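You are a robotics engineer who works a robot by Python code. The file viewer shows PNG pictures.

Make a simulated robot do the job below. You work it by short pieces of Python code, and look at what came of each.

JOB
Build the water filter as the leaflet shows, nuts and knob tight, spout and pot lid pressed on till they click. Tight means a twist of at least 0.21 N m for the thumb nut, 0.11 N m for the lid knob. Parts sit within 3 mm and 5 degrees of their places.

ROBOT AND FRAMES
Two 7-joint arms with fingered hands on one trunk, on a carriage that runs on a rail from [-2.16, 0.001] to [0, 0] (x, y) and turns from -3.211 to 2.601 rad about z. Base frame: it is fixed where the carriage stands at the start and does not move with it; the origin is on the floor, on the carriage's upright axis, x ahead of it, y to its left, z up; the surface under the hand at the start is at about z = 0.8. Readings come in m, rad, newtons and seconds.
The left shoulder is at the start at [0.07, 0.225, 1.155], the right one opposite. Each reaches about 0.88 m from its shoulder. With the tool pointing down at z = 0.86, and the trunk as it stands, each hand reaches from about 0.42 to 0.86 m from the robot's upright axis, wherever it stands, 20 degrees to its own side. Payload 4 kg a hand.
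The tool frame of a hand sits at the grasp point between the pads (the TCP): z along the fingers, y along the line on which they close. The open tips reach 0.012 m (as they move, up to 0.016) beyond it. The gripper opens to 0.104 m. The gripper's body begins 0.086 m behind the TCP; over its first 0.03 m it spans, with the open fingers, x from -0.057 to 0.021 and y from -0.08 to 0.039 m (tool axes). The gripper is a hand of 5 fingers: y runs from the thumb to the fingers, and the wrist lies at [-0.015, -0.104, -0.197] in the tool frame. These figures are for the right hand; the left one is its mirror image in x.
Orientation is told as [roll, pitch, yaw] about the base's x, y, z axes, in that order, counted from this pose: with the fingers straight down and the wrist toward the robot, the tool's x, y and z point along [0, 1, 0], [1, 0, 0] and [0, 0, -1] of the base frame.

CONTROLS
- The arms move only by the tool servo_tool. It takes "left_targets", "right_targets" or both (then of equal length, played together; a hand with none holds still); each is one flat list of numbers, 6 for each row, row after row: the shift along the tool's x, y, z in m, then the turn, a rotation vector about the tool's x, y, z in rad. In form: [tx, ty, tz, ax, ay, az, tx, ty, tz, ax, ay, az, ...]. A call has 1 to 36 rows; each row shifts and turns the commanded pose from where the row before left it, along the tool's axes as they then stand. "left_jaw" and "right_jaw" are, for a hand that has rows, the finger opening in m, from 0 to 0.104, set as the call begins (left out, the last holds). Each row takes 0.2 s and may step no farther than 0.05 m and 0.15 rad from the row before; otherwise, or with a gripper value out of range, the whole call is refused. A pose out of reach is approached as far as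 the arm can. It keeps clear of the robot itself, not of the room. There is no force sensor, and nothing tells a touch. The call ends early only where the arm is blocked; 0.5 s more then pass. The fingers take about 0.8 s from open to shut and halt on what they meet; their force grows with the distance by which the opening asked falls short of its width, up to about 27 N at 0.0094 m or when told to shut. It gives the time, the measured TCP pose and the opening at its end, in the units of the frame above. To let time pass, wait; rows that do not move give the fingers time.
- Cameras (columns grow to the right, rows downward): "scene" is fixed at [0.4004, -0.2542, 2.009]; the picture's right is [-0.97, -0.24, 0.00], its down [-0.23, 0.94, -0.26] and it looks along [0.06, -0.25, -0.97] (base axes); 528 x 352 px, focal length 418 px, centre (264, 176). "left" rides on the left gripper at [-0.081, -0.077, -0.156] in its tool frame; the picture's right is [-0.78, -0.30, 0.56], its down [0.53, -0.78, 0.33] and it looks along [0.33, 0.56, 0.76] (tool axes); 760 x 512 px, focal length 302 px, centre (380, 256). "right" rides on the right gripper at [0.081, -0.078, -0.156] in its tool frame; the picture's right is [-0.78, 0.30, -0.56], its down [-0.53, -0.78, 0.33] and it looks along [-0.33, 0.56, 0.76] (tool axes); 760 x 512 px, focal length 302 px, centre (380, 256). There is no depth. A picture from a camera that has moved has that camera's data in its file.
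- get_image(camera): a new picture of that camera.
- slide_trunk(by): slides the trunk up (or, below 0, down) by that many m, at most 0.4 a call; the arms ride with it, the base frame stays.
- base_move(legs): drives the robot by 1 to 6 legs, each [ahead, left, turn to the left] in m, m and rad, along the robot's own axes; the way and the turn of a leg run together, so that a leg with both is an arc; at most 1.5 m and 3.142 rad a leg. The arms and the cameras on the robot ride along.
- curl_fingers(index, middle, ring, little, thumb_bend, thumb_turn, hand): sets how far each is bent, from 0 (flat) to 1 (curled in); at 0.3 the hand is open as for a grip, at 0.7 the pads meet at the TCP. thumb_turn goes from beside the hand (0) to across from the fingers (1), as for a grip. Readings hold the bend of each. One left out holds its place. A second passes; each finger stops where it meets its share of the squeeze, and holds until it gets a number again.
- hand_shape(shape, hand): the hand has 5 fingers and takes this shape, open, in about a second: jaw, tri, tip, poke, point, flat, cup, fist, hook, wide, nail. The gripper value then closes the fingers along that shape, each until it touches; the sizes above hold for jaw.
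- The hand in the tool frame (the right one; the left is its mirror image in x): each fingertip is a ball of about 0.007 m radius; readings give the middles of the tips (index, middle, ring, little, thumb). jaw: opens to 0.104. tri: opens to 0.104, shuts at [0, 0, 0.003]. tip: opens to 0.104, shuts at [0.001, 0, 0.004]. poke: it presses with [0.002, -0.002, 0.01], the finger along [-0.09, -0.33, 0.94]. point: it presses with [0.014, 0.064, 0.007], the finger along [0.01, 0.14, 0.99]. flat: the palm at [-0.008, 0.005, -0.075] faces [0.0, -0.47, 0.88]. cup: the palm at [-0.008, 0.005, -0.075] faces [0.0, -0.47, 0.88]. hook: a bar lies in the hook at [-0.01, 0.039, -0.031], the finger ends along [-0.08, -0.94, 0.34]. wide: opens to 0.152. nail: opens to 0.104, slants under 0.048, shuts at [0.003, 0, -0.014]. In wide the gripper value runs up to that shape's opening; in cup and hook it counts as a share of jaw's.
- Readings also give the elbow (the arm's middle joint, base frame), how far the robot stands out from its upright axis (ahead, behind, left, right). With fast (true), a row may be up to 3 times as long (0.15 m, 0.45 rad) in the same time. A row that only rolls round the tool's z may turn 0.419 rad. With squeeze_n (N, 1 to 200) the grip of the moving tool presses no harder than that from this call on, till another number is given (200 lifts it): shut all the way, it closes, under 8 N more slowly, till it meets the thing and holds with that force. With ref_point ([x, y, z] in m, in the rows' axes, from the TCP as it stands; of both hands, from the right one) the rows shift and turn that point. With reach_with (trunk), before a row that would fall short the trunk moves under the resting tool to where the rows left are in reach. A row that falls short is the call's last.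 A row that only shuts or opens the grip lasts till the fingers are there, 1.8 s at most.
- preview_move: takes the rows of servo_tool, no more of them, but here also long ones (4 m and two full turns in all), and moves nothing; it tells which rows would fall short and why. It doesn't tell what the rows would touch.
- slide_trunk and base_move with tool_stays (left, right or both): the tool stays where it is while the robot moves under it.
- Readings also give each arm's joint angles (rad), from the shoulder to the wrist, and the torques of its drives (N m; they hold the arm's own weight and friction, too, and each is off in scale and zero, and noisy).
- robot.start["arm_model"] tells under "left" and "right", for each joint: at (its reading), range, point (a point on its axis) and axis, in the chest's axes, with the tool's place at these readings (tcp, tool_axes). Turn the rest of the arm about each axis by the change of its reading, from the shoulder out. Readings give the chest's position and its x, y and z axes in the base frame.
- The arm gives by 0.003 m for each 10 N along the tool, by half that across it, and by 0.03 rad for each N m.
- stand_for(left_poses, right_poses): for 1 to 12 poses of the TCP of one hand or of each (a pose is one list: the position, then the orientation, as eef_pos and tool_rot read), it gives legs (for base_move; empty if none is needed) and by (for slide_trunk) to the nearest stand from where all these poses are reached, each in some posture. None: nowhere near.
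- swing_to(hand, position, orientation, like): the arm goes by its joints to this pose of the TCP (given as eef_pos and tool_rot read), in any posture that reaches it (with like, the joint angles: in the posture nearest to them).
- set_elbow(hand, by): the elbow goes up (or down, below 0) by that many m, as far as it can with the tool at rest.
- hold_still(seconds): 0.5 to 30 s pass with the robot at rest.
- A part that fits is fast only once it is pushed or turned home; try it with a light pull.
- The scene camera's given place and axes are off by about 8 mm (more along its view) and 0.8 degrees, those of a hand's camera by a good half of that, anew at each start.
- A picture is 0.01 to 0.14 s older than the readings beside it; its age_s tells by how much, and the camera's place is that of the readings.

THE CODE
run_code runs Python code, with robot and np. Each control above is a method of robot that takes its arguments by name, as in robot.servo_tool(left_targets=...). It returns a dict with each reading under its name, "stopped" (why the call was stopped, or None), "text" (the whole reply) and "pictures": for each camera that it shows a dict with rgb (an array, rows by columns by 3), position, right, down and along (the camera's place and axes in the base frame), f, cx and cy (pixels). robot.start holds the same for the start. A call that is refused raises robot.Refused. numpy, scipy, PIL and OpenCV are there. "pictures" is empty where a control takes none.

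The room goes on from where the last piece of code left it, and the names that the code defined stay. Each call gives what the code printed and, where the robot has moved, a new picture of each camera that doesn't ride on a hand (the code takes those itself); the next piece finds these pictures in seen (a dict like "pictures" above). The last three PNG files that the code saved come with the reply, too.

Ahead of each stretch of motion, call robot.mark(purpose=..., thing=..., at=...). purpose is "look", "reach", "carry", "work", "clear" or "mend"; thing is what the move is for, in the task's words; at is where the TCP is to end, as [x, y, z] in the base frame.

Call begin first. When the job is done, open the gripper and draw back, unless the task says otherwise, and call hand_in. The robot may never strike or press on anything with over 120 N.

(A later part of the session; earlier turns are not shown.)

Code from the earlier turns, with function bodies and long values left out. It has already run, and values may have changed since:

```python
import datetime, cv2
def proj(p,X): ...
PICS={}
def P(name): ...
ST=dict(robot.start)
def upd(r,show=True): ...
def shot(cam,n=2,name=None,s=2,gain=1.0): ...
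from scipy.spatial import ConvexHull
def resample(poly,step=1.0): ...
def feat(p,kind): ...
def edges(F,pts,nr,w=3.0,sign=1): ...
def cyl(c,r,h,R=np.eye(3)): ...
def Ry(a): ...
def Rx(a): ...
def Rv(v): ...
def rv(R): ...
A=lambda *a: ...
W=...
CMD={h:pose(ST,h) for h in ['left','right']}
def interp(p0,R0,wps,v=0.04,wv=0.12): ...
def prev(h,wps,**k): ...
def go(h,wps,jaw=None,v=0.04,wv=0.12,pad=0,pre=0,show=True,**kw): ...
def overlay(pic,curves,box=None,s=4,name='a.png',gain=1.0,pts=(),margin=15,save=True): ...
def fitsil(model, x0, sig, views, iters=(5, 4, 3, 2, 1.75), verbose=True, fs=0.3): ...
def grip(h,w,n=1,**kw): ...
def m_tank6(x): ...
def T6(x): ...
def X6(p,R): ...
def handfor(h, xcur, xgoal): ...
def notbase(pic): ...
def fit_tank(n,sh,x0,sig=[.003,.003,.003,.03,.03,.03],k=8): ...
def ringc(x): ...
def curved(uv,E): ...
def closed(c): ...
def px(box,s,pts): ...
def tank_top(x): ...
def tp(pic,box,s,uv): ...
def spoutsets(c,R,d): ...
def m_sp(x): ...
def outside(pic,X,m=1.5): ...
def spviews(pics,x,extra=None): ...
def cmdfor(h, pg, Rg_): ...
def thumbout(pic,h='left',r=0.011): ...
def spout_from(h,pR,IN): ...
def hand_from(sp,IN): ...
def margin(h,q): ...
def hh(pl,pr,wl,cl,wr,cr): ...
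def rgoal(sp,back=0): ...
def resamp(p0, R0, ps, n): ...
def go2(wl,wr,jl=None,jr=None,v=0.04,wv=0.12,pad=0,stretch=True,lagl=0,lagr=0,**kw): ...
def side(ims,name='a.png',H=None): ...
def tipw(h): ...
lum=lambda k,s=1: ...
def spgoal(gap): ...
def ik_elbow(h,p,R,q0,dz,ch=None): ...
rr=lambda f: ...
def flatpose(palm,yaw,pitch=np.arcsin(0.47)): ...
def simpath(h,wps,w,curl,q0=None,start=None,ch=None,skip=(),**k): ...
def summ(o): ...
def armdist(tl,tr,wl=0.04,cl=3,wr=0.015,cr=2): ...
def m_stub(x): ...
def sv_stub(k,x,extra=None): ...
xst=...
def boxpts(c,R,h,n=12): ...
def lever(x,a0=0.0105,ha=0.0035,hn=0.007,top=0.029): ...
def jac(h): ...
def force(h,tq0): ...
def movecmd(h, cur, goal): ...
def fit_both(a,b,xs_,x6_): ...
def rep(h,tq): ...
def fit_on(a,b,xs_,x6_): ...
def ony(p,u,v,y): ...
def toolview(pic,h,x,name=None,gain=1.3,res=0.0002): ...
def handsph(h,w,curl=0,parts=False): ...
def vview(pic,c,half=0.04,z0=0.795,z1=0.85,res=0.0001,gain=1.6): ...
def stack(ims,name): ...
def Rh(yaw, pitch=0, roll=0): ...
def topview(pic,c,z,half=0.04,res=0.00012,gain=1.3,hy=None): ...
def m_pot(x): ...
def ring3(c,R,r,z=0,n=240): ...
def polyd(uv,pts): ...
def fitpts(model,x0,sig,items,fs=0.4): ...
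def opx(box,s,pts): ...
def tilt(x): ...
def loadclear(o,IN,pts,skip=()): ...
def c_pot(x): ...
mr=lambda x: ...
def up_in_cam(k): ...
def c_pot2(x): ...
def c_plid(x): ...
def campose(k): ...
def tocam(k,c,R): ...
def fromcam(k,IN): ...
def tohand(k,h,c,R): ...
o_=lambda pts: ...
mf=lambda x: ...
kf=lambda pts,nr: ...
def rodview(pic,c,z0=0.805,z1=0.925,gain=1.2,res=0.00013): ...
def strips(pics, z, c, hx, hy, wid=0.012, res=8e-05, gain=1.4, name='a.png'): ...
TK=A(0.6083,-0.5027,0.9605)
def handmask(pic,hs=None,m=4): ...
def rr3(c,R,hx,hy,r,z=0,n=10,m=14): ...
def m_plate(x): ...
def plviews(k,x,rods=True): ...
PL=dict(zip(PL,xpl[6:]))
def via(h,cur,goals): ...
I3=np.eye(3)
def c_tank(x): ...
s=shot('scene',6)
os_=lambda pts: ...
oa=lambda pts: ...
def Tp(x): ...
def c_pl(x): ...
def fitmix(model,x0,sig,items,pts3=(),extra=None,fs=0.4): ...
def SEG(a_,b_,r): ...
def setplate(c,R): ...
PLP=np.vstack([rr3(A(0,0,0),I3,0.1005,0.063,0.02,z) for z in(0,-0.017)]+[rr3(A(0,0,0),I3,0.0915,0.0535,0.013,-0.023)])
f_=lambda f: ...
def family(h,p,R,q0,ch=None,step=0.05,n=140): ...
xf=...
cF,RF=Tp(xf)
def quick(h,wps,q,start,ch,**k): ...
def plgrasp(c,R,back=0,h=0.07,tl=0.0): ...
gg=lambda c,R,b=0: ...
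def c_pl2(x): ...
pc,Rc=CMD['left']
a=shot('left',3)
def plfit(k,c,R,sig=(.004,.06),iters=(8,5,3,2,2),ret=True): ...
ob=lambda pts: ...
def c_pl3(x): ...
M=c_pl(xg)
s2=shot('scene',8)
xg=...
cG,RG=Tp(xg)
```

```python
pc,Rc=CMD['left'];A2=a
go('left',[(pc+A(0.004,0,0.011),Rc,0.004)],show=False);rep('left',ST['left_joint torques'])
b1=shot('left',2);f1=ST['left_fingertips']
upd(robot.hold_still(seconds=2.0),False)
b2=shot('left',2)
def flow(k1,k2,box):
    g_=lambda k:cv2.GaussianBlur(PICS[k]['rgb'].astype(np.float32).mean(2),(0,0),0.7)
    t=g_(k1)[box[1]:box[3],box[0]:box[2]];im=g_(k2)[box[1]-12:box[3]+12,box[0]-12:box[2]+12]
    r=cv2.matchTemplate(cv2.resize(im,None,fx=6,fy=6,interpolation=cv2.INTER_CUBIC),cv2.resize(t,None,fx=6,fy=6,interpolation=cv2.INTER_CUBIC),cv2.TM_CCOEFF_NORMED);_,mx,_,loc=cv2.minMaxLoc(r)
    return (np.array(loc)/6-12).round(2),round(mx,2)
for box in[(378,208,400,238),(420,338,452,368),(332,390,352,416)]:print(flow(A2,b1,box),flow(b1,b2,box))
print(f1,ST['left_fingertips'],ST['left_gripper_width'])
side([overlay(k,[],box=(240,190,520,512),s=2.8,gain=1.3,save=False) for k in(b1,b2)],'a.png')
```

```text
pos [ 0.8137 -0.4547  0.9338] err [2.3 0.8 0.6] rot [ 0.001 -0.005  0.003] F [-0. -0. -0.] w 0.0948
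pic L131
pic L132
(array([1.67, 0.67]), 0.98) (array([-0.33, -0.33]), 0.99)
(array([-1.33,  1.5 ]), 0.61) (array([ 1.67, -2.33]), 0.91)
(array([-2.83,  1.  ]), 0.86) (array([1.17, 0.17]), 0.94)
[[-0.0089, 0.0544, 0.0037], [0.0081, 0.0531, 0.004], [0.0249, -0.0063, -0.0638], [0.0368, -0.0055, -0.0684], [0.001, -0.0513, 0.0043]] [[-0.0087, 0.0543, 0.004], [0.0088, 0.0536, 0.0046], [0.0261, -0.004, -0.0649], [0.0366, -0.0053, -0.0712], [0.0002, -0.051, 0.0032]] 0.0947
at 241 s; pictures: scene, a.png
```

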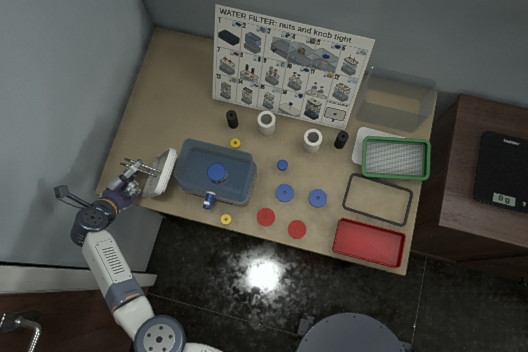

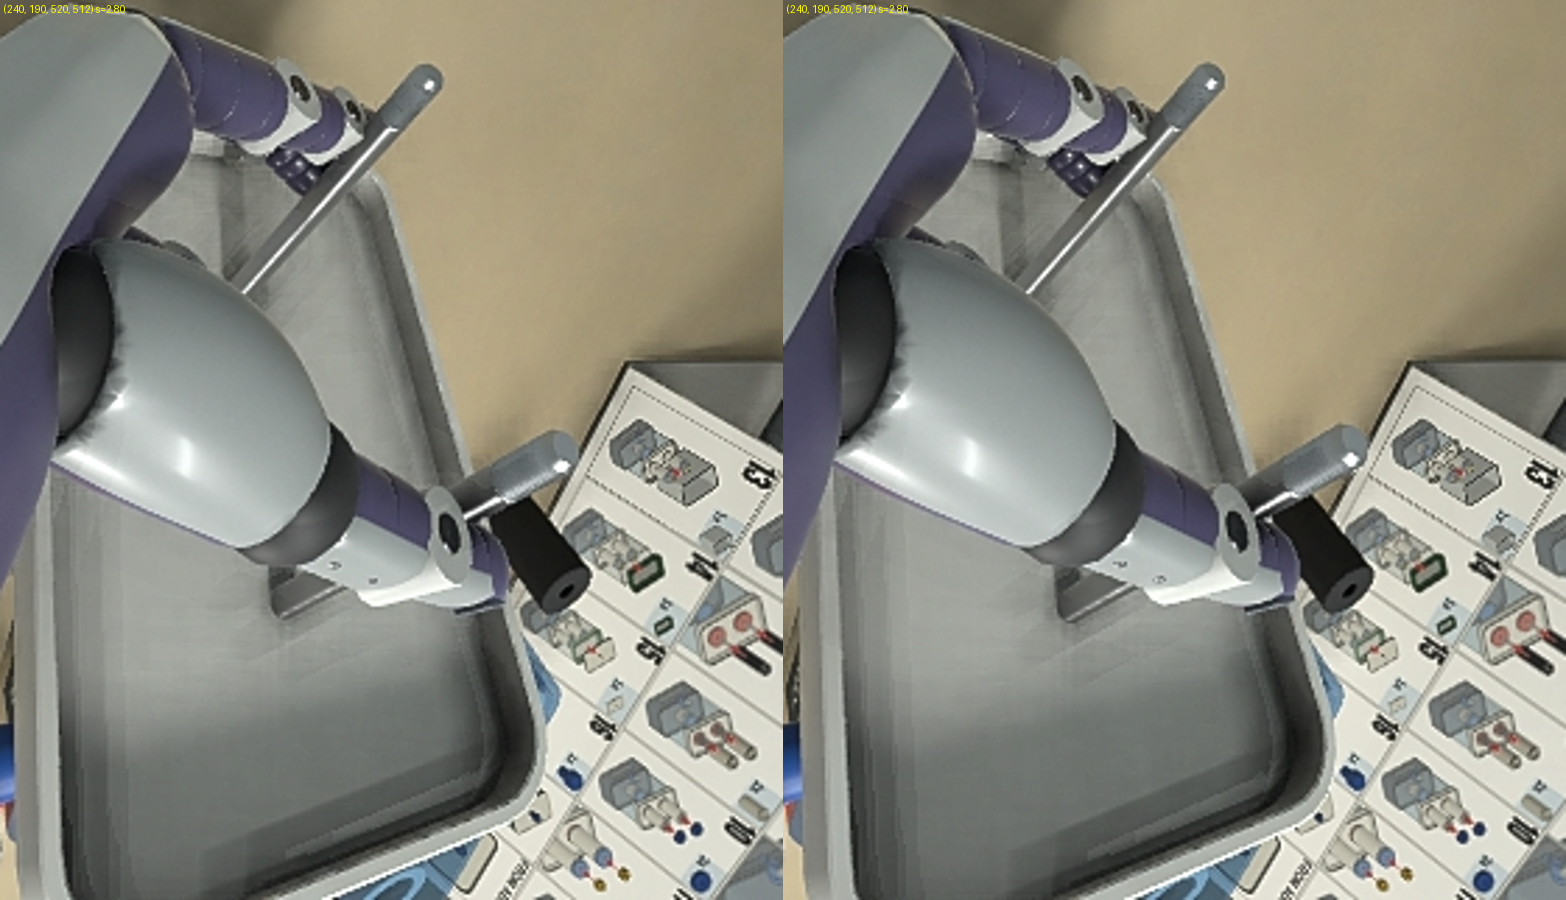

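```python
upd(robot.hold_still(seconds=2.0),False)
b3=shot('left',2)
for box in[(378,208,400,238),(420,338,452,368),(332,390,352,416),(390,360,420,410),(330,210,375,245),(255,440,280,500)]:print(flow(b1,b2,box),flow(b2,b3,box))
print(ST['left_fingertips'],ST['left_gripper_width'],ST['left_bend'])
```

```text
pic L133
(array([-0.33, -0.33]), 0.99) (array([0.17, 0.17]), 0.99)
(array([ 1.67, -2.33]), 0.91) (array([-0.83,  0.83]), 0.96)
(array([1.17, 0.17]), 0.94) (array([-1.,  0.]), 0.99)
(array([ 1.5, -1. ]), 0.98) (array([-1. ,  0.5]), 1.0)
(array([-0.33,  0.17]), 0.99) (array([0., 0.]), 1.0)
(array([ 1.67, -2.17]), 0.99) (array([-1.17,  3.67]), 0.99)
[[-0.0087, 0.0543, 0.004], [0.0088, 0.0536, 0.0046], [0.0261, -0.004, -0.0649], [0.0366, -0.0053, -0.0712], [0.0003, -0.0513, 0.0036]] 0.0947 [0.33, 0.35, 1.0, 1.0, 0.34, 0.98]
at 243 s; pictures: scene
```

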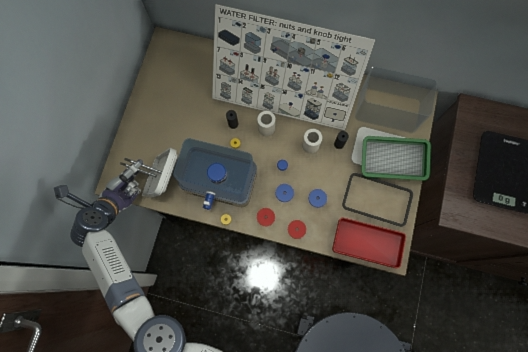

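```python
INPL=tocam(A2,cG,RG);cur=fromcam(b3,INPL);print(cur[0])
robot.mark(purpose='carry',thing='plate with the two rods',at=[0.608,-0.505,1.035])
goals=[(cur[0]+A(0.022,-0.005,0.045),Ry(0.85),0.02,0.08),(A(0.79,-0.47,1.015),Ry(0.33),0.02,0.09),(A(0.765,-0.485,1.022),I3,0.02,0.09)]
wp=via('left',cur,goals);wp2=via('left',cur,[(A(0.64,-0.5027,1.018),I3),(A(TK[0],TK[1],0.9775),I3)])
o=simpath('left',wp+wp2,0.094,2,skip=('plate','rod1','rod2'));summ(o);INH=tohand(b3,'left',*cur)
print([loadclear([t],INH,PLP,('plate','rod1','rod2'))[0] for t in o]);prev('left',wp+wp2)
go('left',wp)
a=shot('left',3,'l.png',1.5)
for box in[(378,208,400,238),(420,338,452,368),(332,390,352,416)]:print(flow(b3,a,box))
print(ST['left_fingertips'])
```

```text
[ 0.7654 -0.4545  0.9066]
n 19 min clear (37, 'little', 'tank') maxerr 0.0001 max dq 0.17 q4max 2.0 end q [ 1.82  1.56 -1.93  2.    0.32 -0.96  2.82] el [ 0.57 -0.01  1.13] min el z 1.129
[14, 23, 34, 35, 37, 41, 45, 51, 56, 51, 46, 42, 39, 38, 37, 35, 34, 14, -1]
every row is in reach
left fingertips at the last pose, as now bent (base frame): [[0.661, -0.511, 1.035], [0.659, -0.504, 1.019], [0.602, -0.435, 1.034], [0.6, -0.425, 1.026], [0.555, -0.508, 1.032]]
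left t 246.4 pos [ 0.7616 -0.4859  1.0766] err mm [-0.1  0.4  0.1] rot err [-0.001  0.004 -0.004] w 0.0932 
  q [1.89, 1.593, -1.848, 1.532, 0.74, -0.595, 2.271] el [0.5717, 0.0113, 1.1317] chest z 1.1353 
  tq [9.42, -7.64, 9.58, -0.45, -0.72, 0.98, 0.09]
pic L134
(array([-12.  ,   9.67]), 0.37)
(array([-2.5, -0.5]), 0.43)
(array([4.17, 0.33]), 0.7)
[[-0.0072, 0.0533, 0.0035], [0.0088, 0.0536, 0.0046], [0.0261, -0.004, -0.0649], [0.0366, -0.0053, -0.0712], [0.0003, -0.051, 0.0041]]
at 246 s; pictures: scene, l.png
```

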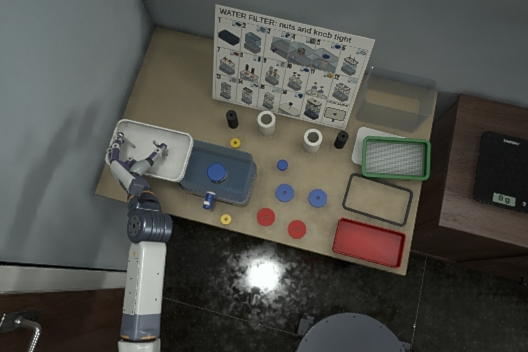

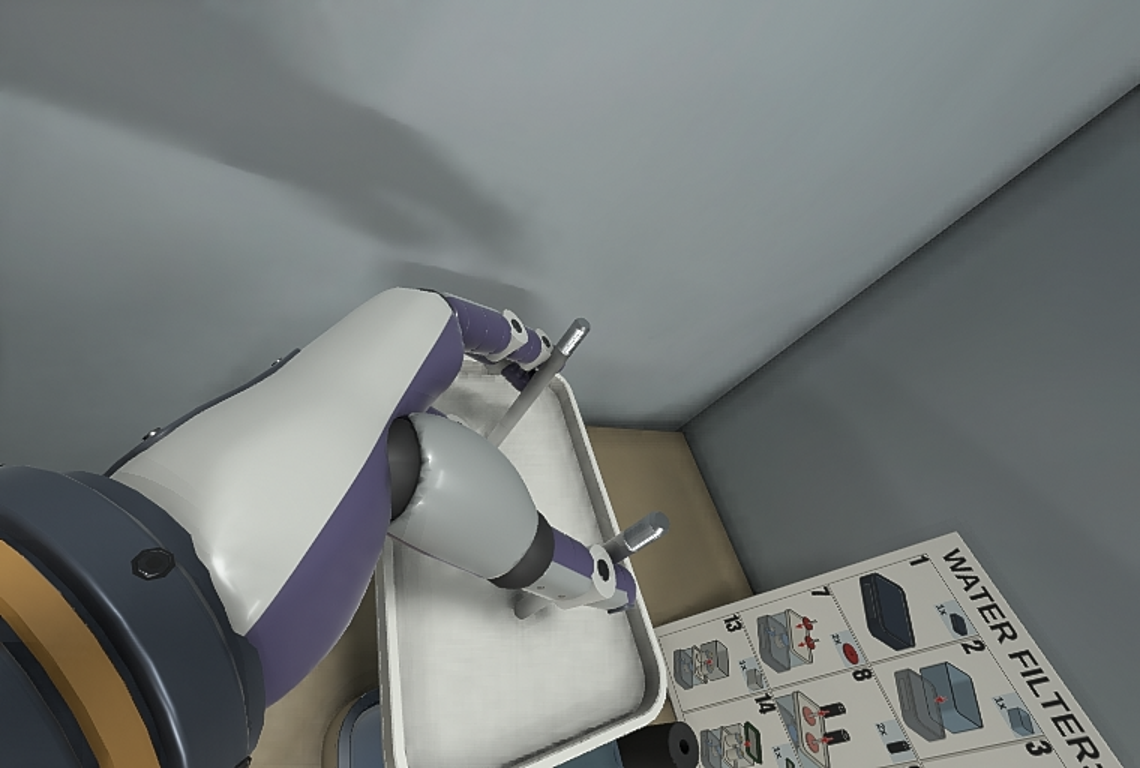

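```python
def plfit(k,x,sig=(.004,.004,.004,.04,.06,.06),iters=(7,5,3,2,2),verbose=True):
    hm=handmask(k,m=7)
    for it in range(2):
        M=m_plate(x);f=lambda pts,nr:hm(pts)&outside(k,M[2],5)(pts,nr)&outside(k,M[3],5)(pts,nr)
        V=[(k,'white',0,f,1),(k,'white',1,f,-1)]
        x=fitsil(m_plate,x,sig,V,iters=iters if it==0 else (2,2),verbose=verbose and it==1)
    return x
def rodpts(x):c,R=T6(x);return [c+R@A(sg*0.0432,0,z) for sg in(-1,1) for z in(-0.012,0.0945)]
xb=X6(*fromcam(a,INPL));print(xb)
xb=plfit(a,xb);print((tipw('left')[[0,1,4]]-xb[:3])@T6(xb)[1])
overlay(a,m_plate(xb)[:2],gain=1.1,pts=rodpts(xb),box=(240,190,520,512),s=3.4)
```

```text
[ 0.7621 -0.4852  1.0218 -0.0044  0.0112  0.0043]
fit [ 0.7607 -0.4887  1.0158  0.0075  0.0174 -0.0894] 
 sd [0.0004 0.0009 0.0025 0.0037 0.0045 0.0274] n/med [(91, 0.13), (94, 0.13)]
[[ 0.0533 -0.0091  0.0631]
 [ 0.0529 -0.0026  0.0484]
 [-0.0512 -0.0061  0.0609]]
at 246 s; pictures: a.png
```

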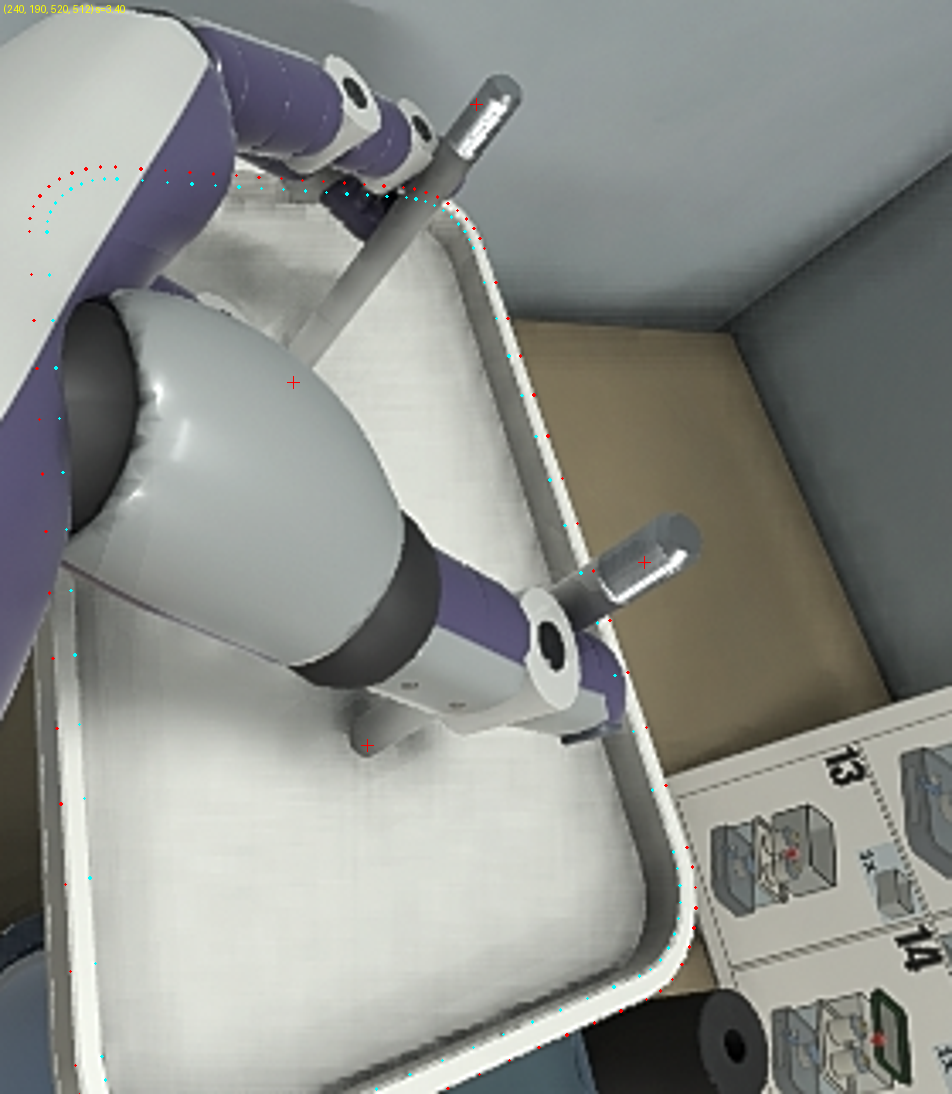

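```python
def edgepts(k,curve,F,sg,keep=None,w=2.5):
    p=P(k);uv=proj(p,curve);pts,nr=resample(uv[ConvexHull(uv).vertices]);off,g_,ok=edges(feat(p,F) if isinstance(F,str) else F,pts,nr,w,sg)
    if keep is not None:ok&=keep(pts,nr)
    ok&=g_>0.35*np.percentile(g_[ok],70);return (pts+off[:,None]*nr)[ok]
def c_pl6(x):
    c,R=T6(x);rod=lambda sg:c+np.c_[np.full(30,sg*0.0432),np.zeros(30),np.linspace(-0.012,0.0948,30)]@R.T
    return [rr3(c,R,PL['hx'],PL['hy'],PL['r']),rr3(c,R,PL['hx']-PL['t'],PL['hy']-PL['t'],PL['r']-PL['t']),rod(-1),rod(1)]
def plfit2(k,x,t1,t2,b1_=None):
    x=plfit(k,x,verbose=False);hm=handmask(k,m=7);M=m_plate(x);f=lambda pts,nr:hm(pts)&outside(k,M[2],8)(pts,nr)&outside(k,M[3],8)(pts,nr)
    it=[(k,0,edgepts(k,M[0],'white',1,f)[::3]),(k,1,edgepts(k,M[1],'white',-1,f)[::3])]
    return fitmix(c_pl6,x,[.005]*3+[.08]*3,it,[(k,2,-1,t1),(k,3,-1,t2)]*4+([(k,2,0,b1_)] if b1_ is not None else []))
xb=plfit2(a,xb,ob([(682,535)])[0],ob([(503,90)])[0],ob([(368,738)])[0]);print((tipw('left')[[0,1,4]]-xb[:3])@T6(xb)[1])
INPL=tocam(a,*T6(xb));cur=T6(xb)
wp=via('left',cur,[(A(0.64,-0.5027,1.016),I3,0.025),(A(0.612,TK[1],1.008),I3,0.015),(A(TK[0],TK[1],0.9945),I3,0.007)])
go('left',wp)
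a=shot('left',4,'l.png',1.5)
xb=X6(*fromcam(a,INPL));print(xb,ST['left_fingertips'])
overlay(a,m_plate(xb)[:1]+c_tank(np.r_[TK,0]),gain=1.2,pts=rodpts(xb),box=(150,190,520,512),s=3.4)
```

```text
fit [ 0.7614 -0.4871  1.0204  0.0017  0.0253 -0.0382] sd [0.0001 0.0002 0.0002 0.0017 0.0012 0.0012] rms 1.14
[[ 0.0522 -0.007   0.0592]
 [ 0.052  -0.0012  0.0442]
 [-0.0523 -0.0047  0.0561]]
left t 248.6 pos [ 0.6084 -0.5041  1.05  ] err mm [ 1.2 -0.  -0.6] rot err [-0.002 -0.002 -0.001] w 0.0875 
  q [1.778, 1.55, -1.82, 1.983, 0.396, -0.993, 2.697] el [0.5744, -0.0062, 1.1359] chest z 1.1353 
  tq [9.33, -3.65, 8.99, 0.02, -1.51, 0.38, 0.12]
pic L135
[ 0.61   -0.5044  0.994   0.001  -0.0061 -0.0014] [[-0.0081, 0.0529, 0.0039], [0.0088, 0.0475, 0.0036], [0.0261, -0.004, -0.0649], [0.0366, -0.0053, -0.0712], [0.001, -0.0491, 0.0025]]
at 249 s; pictures: scene, l.png, a.png
```

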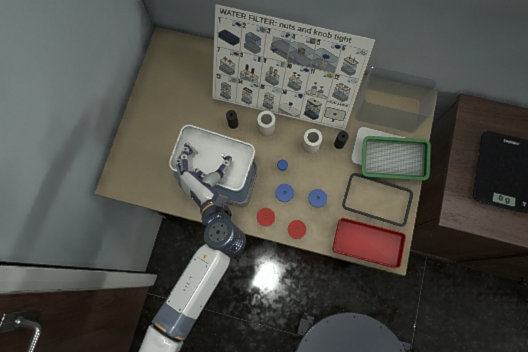

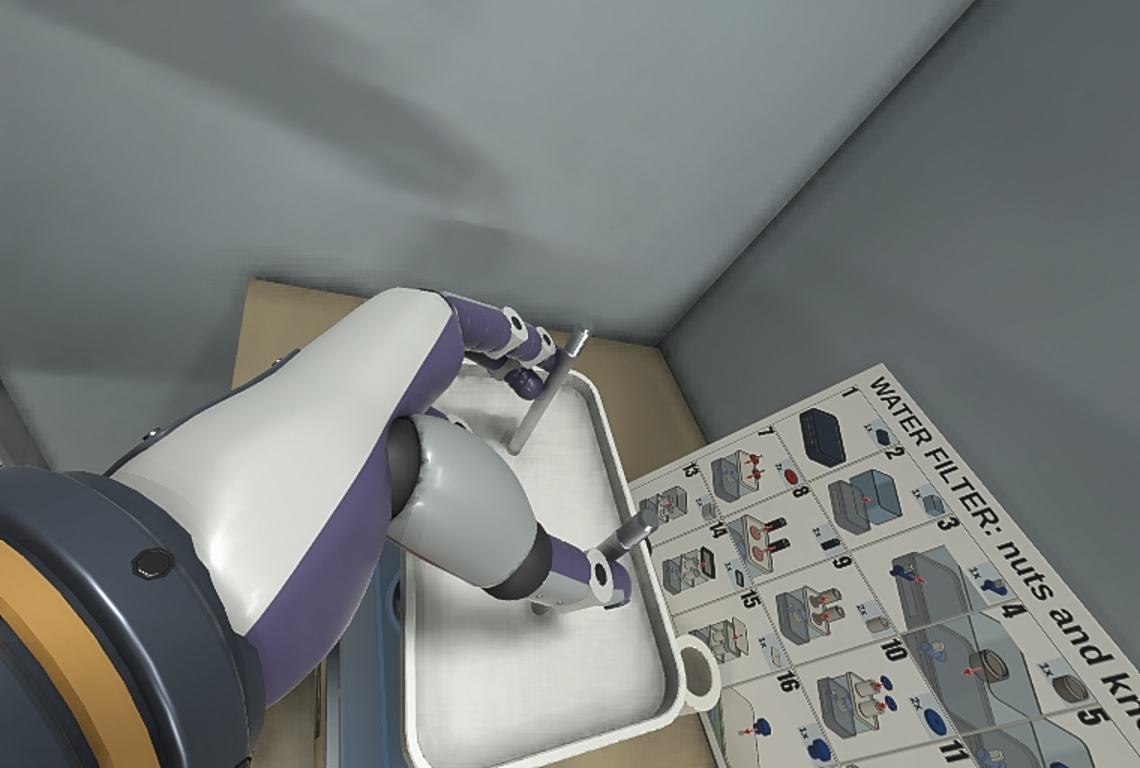

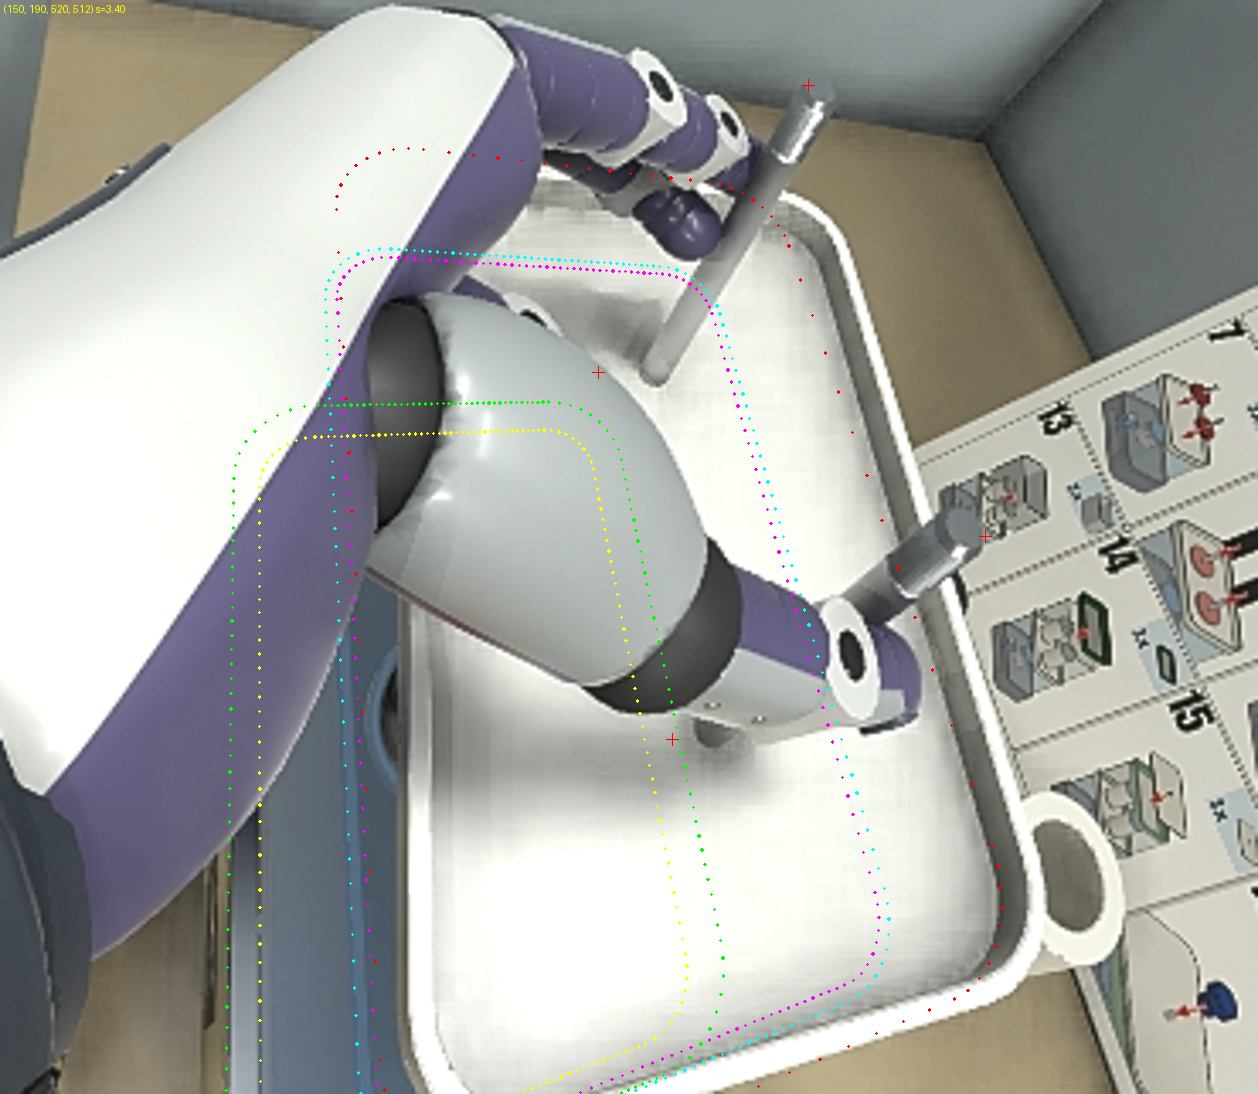

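```python
ob2=lambda pts:opx((150,190),3.4,pts)
x0_=xb+A(0,-0.012,0.003,0,0,-0.2)
x1=fitmix(c_pl6,x0_,[.01]*3+[.2]*3,[(a,0,ob2([(560,168),(800,192),(845,245),(890,380),(930,490),(990,700),(1040,870),(1035,950),(985,1000),(850,1048),(720,1090),(410,650),(410,850),(412,990),(440,1070)])),(a,1,ob2([(790,205),(835,255),(880,390),(975,700),(1025,880),(1015,945),(970,982),(840,1028),(650,1085),(430,650),(432,850),(437,990),(465,1070)]))],[(a,2,-1,ob2([(962,527)])[0]),(a,3,-1,ob2([(818,93)])[0]),(a,3,0,ob2([(655,373)])[0])]*3)
xb=plfit2(a,x1,ob2([(962,527)])[0],ob2([(818,93)])[0])
c,R=T6(xb);print((tipw('left')[[0,1,4]]-c)@R)
sp_=rr3(c,R,0.0915,0.0535,0.013,-0.023);print('spigot z',sp_[:,2].min(),sp_[:,2].max(),'centre',sp_.mean(0),'tank dist',W['tank'](sp_).min())
overlay(a,m_plate(xb)[:2]+c_tank(np.r_[TK,0])[:1],gain=1.0,pts=rodpts(xb)+list(tipw('left')[[0,1,4]]),box=(150,190,520,512),s=3.4)
```

```text
fit [ 0.6106 -0.5164  0.9924 -0.0704  0.0001 -0.1174] sd [0.0001 0.0002 0.0003 0.0017 0.0017 0.0014] rms 2.35
fit [ 0.6103 -0.516   0.9929 -0.0743  0.0019 -0.1185] sd [0.0001 0.0001 0.0002 0.0014 0.001  0.0009] rms 1.15
[[ 0.0506  0.0018  0.0619]
 [ 0.0442  0.0104  0.0478]
 [-0.0517 -0.0008  0.0569]]
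spigot z 0.9635936174267389 0.9765439322305585 centre [ 0.6111 -0.5184  0.97  ] tank dist 0.0039373953691367244
at 249 s; pictures: a.png
```

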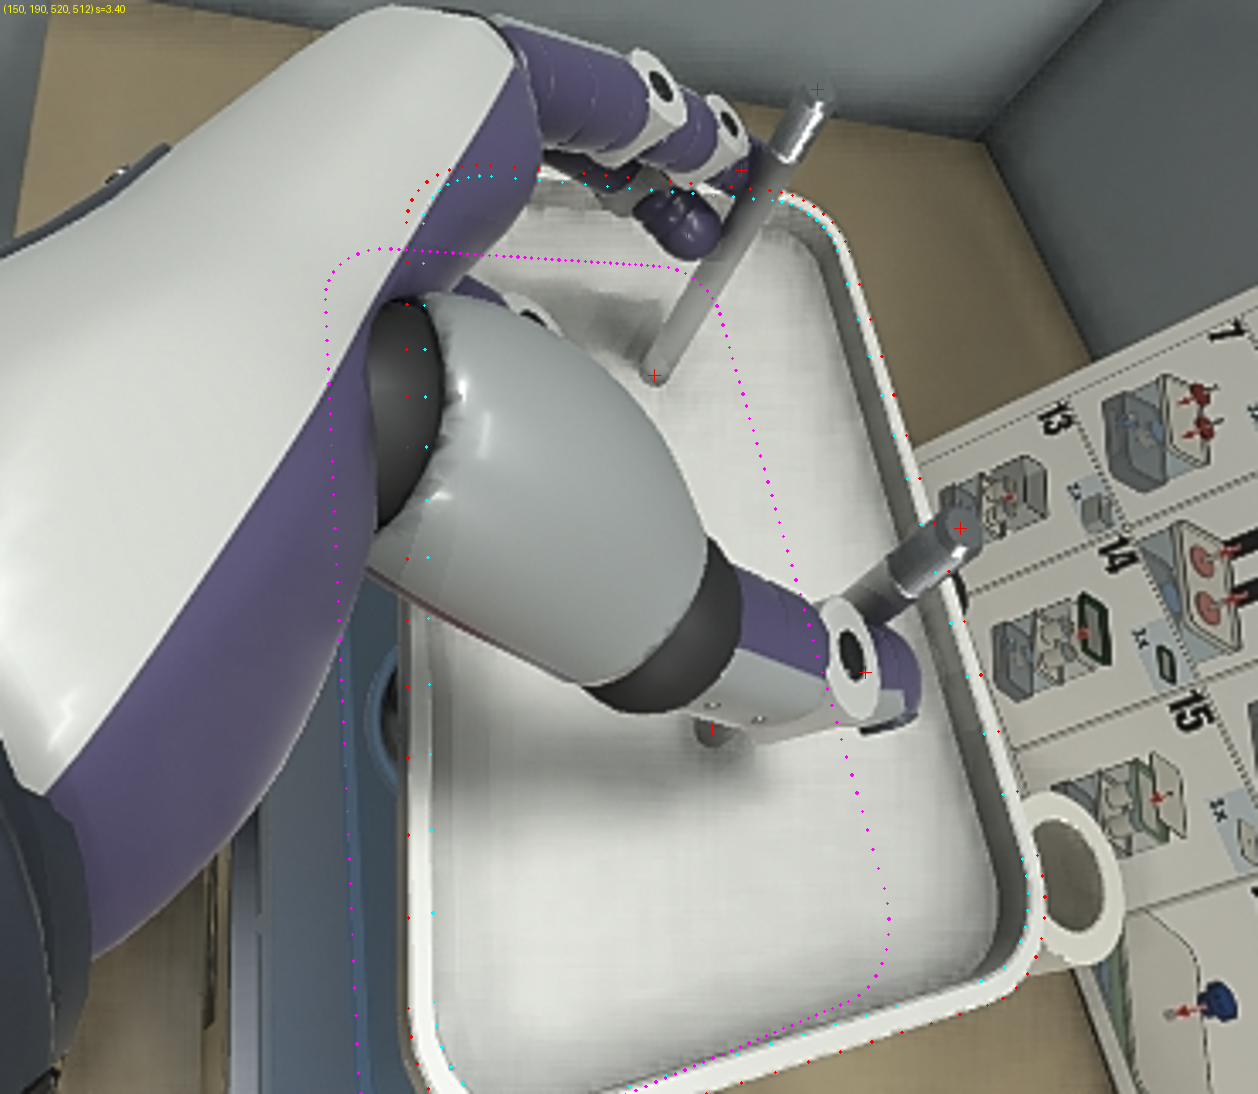

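```python
cur=T6(xb);tq0=ST['left_joint torques']
wp=via('left',cur,[(A(TK[0],TK[1]-0.001,0.987),Rx(-0.02),0.01,0.08),(A(TK[0],TK[1],0.9795),I3,0.004)])
print(len(interp(*CMD['left'],wp)),wp[-1][0]-CMD['left'][0])
go('left',wp,squeeze_n=9,show=False);rep('left',tq0)
a=shot('left',4,'l.png',1.5);print(ST['left_fingertips'])
xg=np.r_[TK[0],TK[1],0.9775,0,0,0]
overlay(a,m_plate(xg)[:2]+c_tank(np.r_[TK,0])[2:],gain=1.0,pts=rodpts(xg),box=(150,190,520,512),s=3.4)
```

```text
4 [-0.0029  0.0063 -0.0124]
pos [ 0.6067 -0.4976  1.0388] err [2.4 0.1 0.6] rot [-0.003 -0.004 -0.002] F [-0.   0.9  1. ] w 0.0899
pic L136
[[-0.0077, 0.0536, 0.0039], [0.0088, 0.0475, 0.0036], [0.0261, -0.004, -0.0649], [0.0366, -0.0053, -0.0712], [-0.0001, -0.05, 0.0039]]
at 250 s; pictures: scene, l.png, a.png
```

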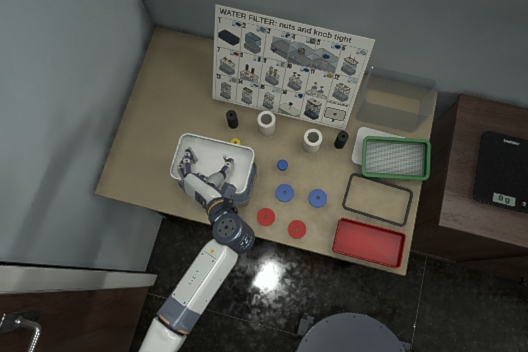

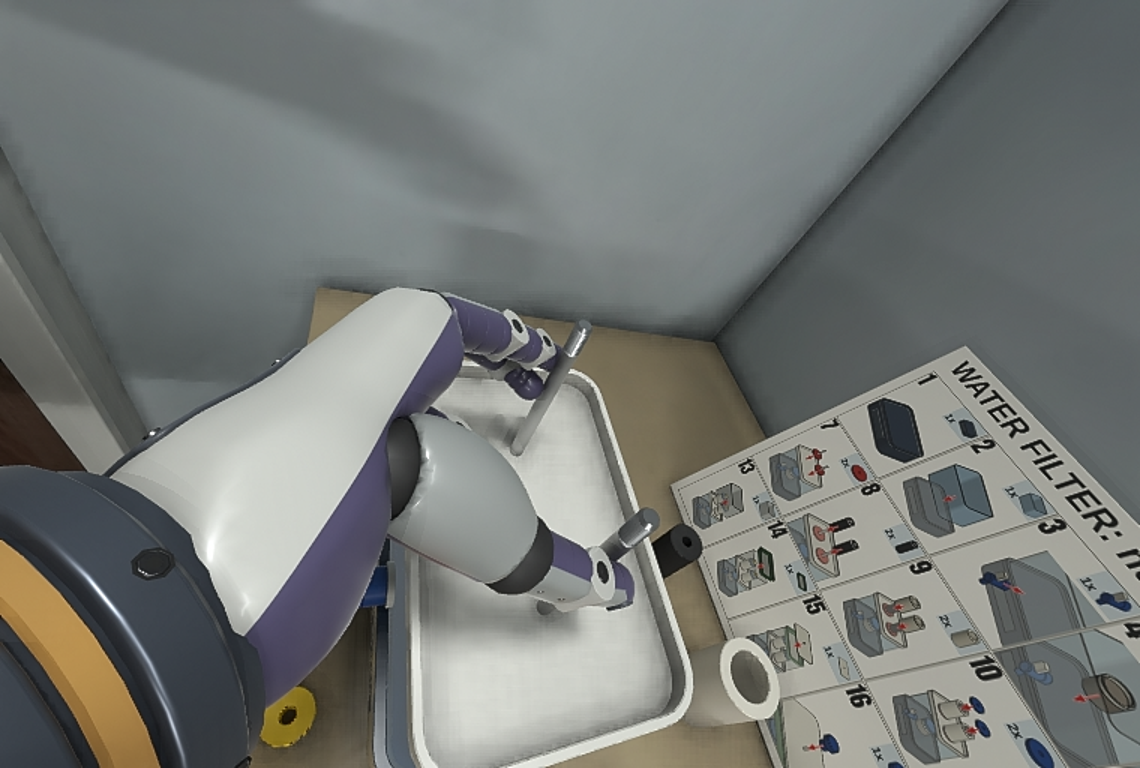

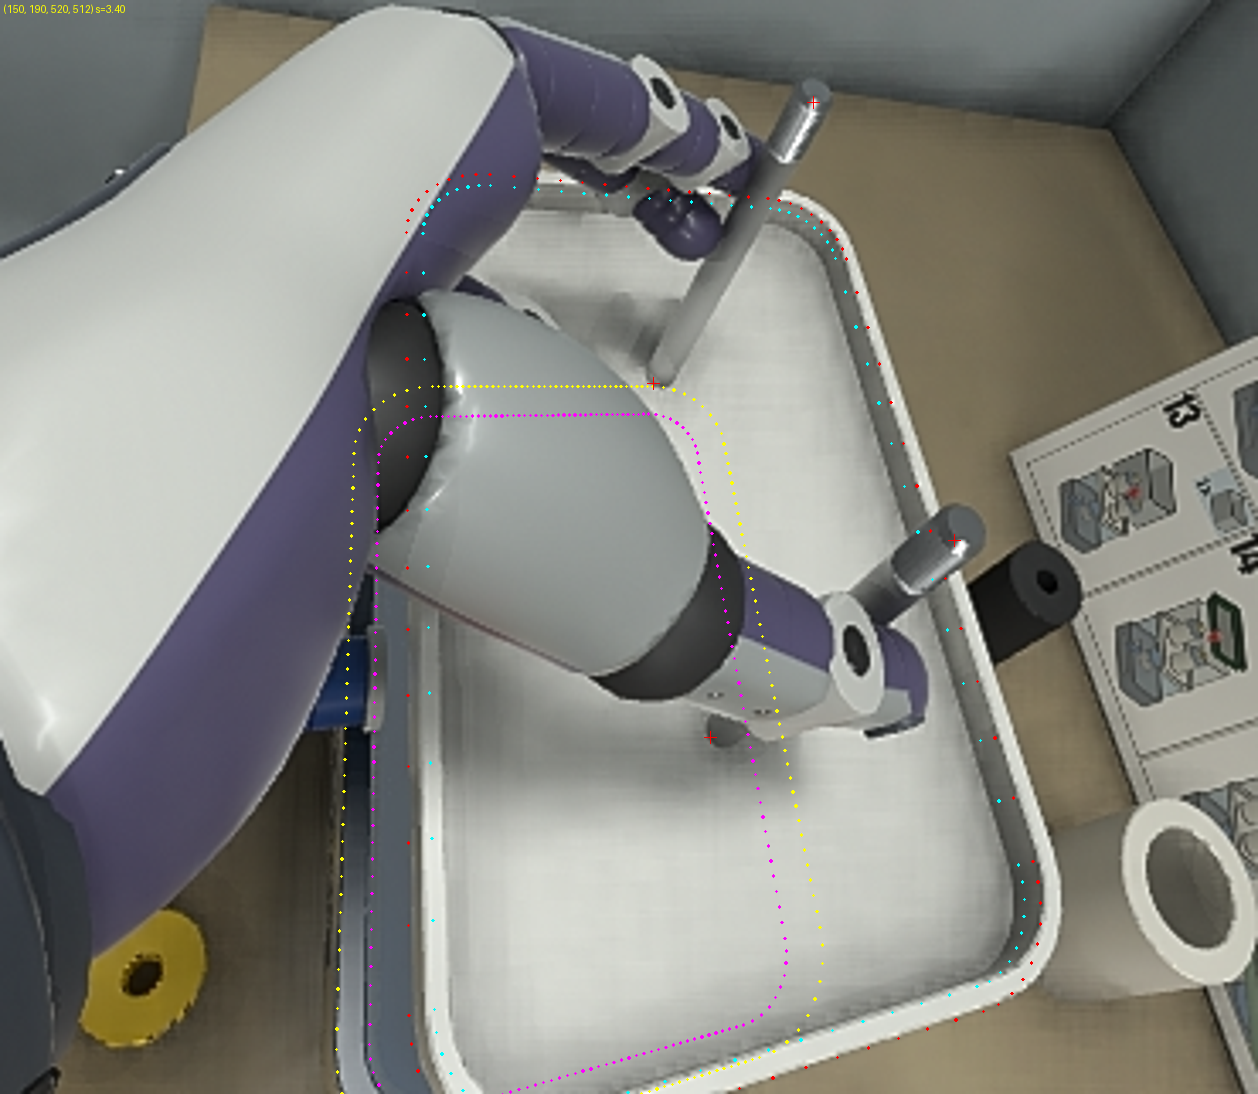

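```python
xb=plfit2(a,xg+A(0.001,-0.002,0.002,0,0,-0.01),ob2([(962,525)])[0],ob2([(813,93)])[0])
c,R=T6(xb);print((tipw('left')[[0,1,4]]-c)@R)
sp_=rr3(c,R,0.0915,0.0535,0.013,-0.023);print('spigot z',sp_[:,2].min(),sp_[:,2].max(),'centre',c-0.023*R[:,2])
xs5=np.r_[0.6083,-0.4303,0.8825,xst[3:]]
overlay(a,m_plate(xb)[:1]+c_tank(np.r_[TK,0])[2:]+m_stub(xs5)[1:],gain=1.7,box=(225,350,305,512),s=6.5)
```

```text
fit [ 0.6087 -0.504   0.9805  0.0103  0.0046 -0.0244] sd [0.0001 0.0001 0.0002 0.0014 0.0012 0.0009] rms 1.32
[[ 0.0519  0.0015  0.0622]
 [ 0.045   0.0102  0.0486]
 [-0.0518 -0.0019  0.057 ]]
spigot z 0.9557956894342162 0.95913753394343 centre [ 0.6086 -0.5046  0.9575]
at 250 s; pictures: a.png
```

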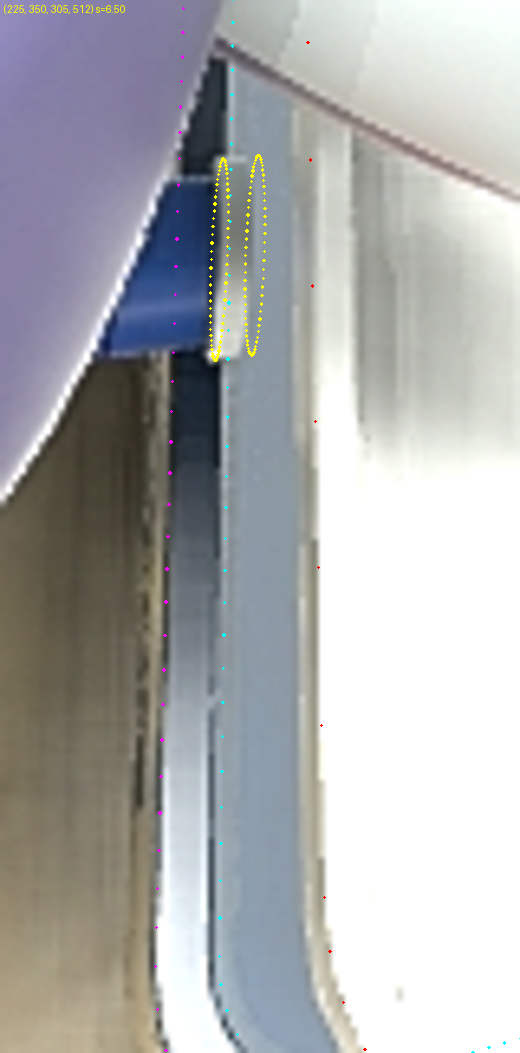

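```python
pc,Rc=CMD['left']
go('left',[(pc+A(0,0.002,-0.001),Rc,0.002),(pc+A(0,0.002,-0.0055),Rc,0.0025)],show=False);rep('left',tq0)
a=shot('left',4);print(ST['left_fingertips'])
overlay(a,m_plate(xg)[:2]+c_tank(np.r_[TK,0])[2:],gain=1.0,pts=rodpts(xg),box=(150,190,520,512),s=3.4)
```

```text
pos [ 0.6047 -0.4964  1.0332] err [ 0.4 -0.7  0.5] rot [-0.001 -0.004 -0.002] F [-1.9  3.1  1.4] w 0.0888
pic L137
[[-0.0077, 0.0536, 0.0039], [0.0088, 0.0475, 0.0036], [0.0261, -0.004, -0.0649], [0.0366, -0.0053, -0.0712], [0.0001, -0.0501, 0.0027]]
at 251 s; pictures: scene, a.png
```

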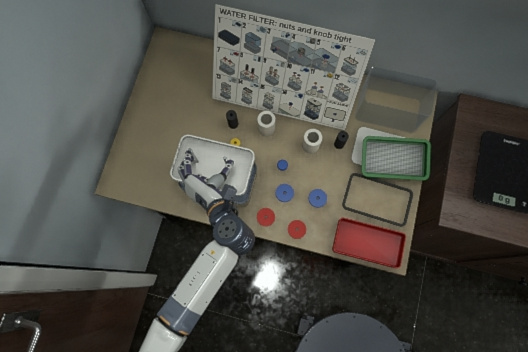

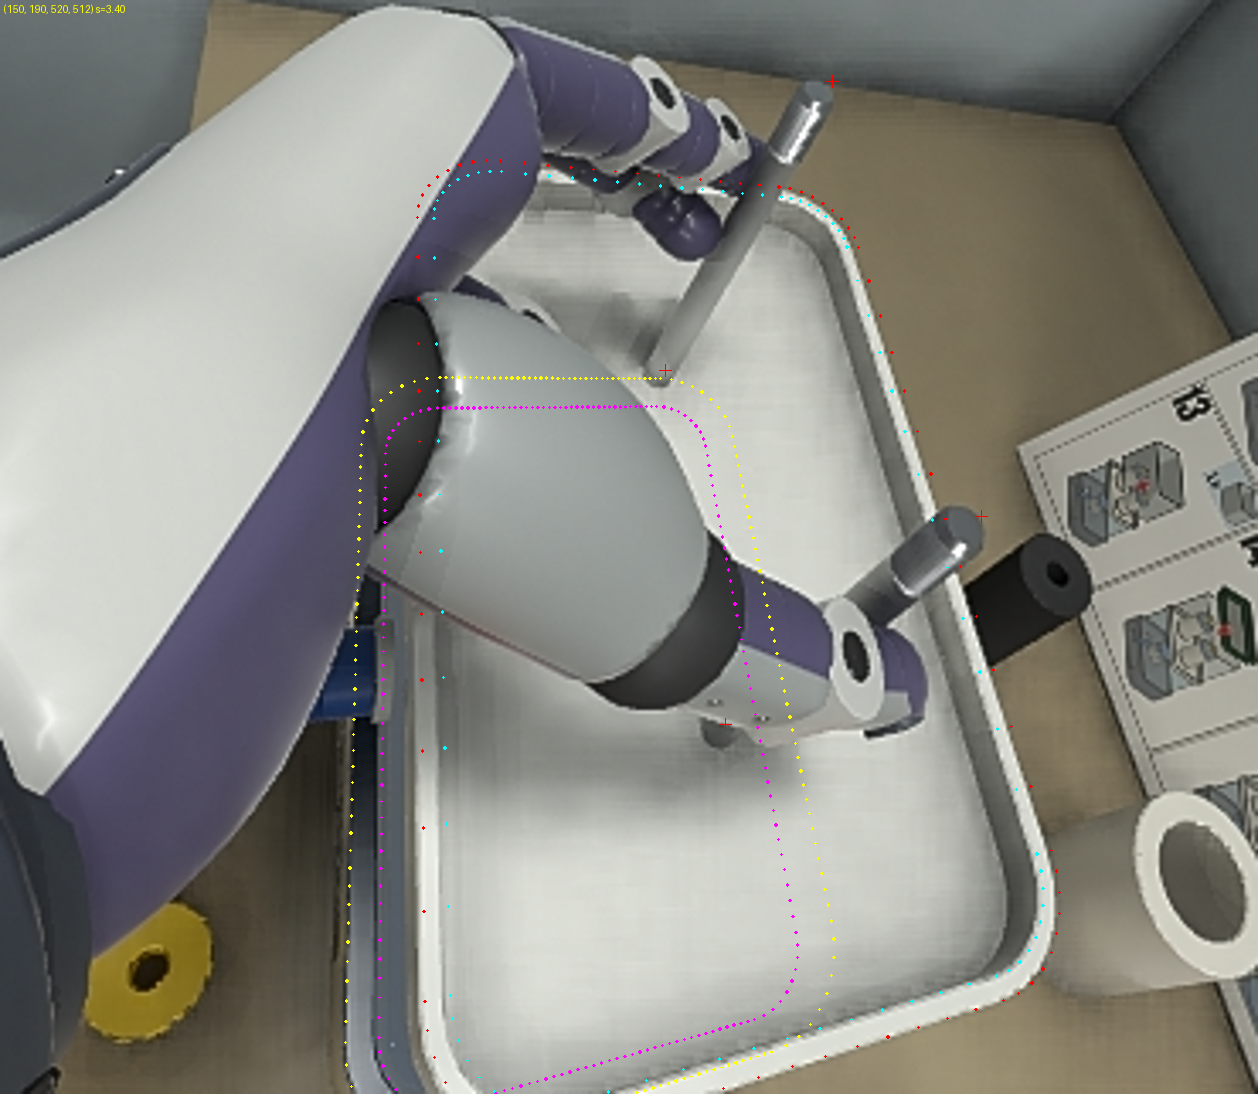

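```python
xb=plfit2(a,xg+A(-0.001,0,-0.002,0.01,0,-0.01),ob2([(960,527)])[0],ob2([(816,95)])[0])
A3=a;pc,Rc=CMD['left']
go('left',[(pc+A(0.0005,0,-0.004),Rc,0.002)],show=False);rep('left',tq0)
a=shot('left',4);print(ST['left_fingertips'])
for box in[(378,208,400,238),(420,338,445,360),(440,440,470,490),(255,460,285,505)]:print(flow(A3,a,box))
overlay(a,m_plate(xb)[:2]+c_tank(np.r_[TK,0])[2:],gain=1.0,pts=rodpts(xb),box=(150,190,520,512),s=3.4)
```

```text
fit [ 0.6078 -0.5016  0.9751  0.0059 -0.0001 -0.0173] sd [0.0001 0.0001 0.0002 0.0015 0.0011 0.001 ] rms 1.18
pos [ 0.605  -0.4956  1.0303] err [0.2 0.1 1.6] rot [-0.003 -0.009 -0.001] F [ 0.4 -1.1  5. ] w 0.0883
pic L138
[[-0.0091, 0.0537, 0.0039], [0.0088, 0.0475, 0.0036], [0.0261, -0.004, -0.0649], [0.0366, -0.0053, -0.0712], [-0.0013, -0.0501, 0.0023]]
(array([ 1.5, -1.5]), 0.97)
(array([ 1.83, -1.  ]), 0.95)
(array([ 1.33, -0.5 ]), 0.99)
(array([ 0.83, -0.33]), 0.99)
at 252 s; pictures: scene, a.png
```

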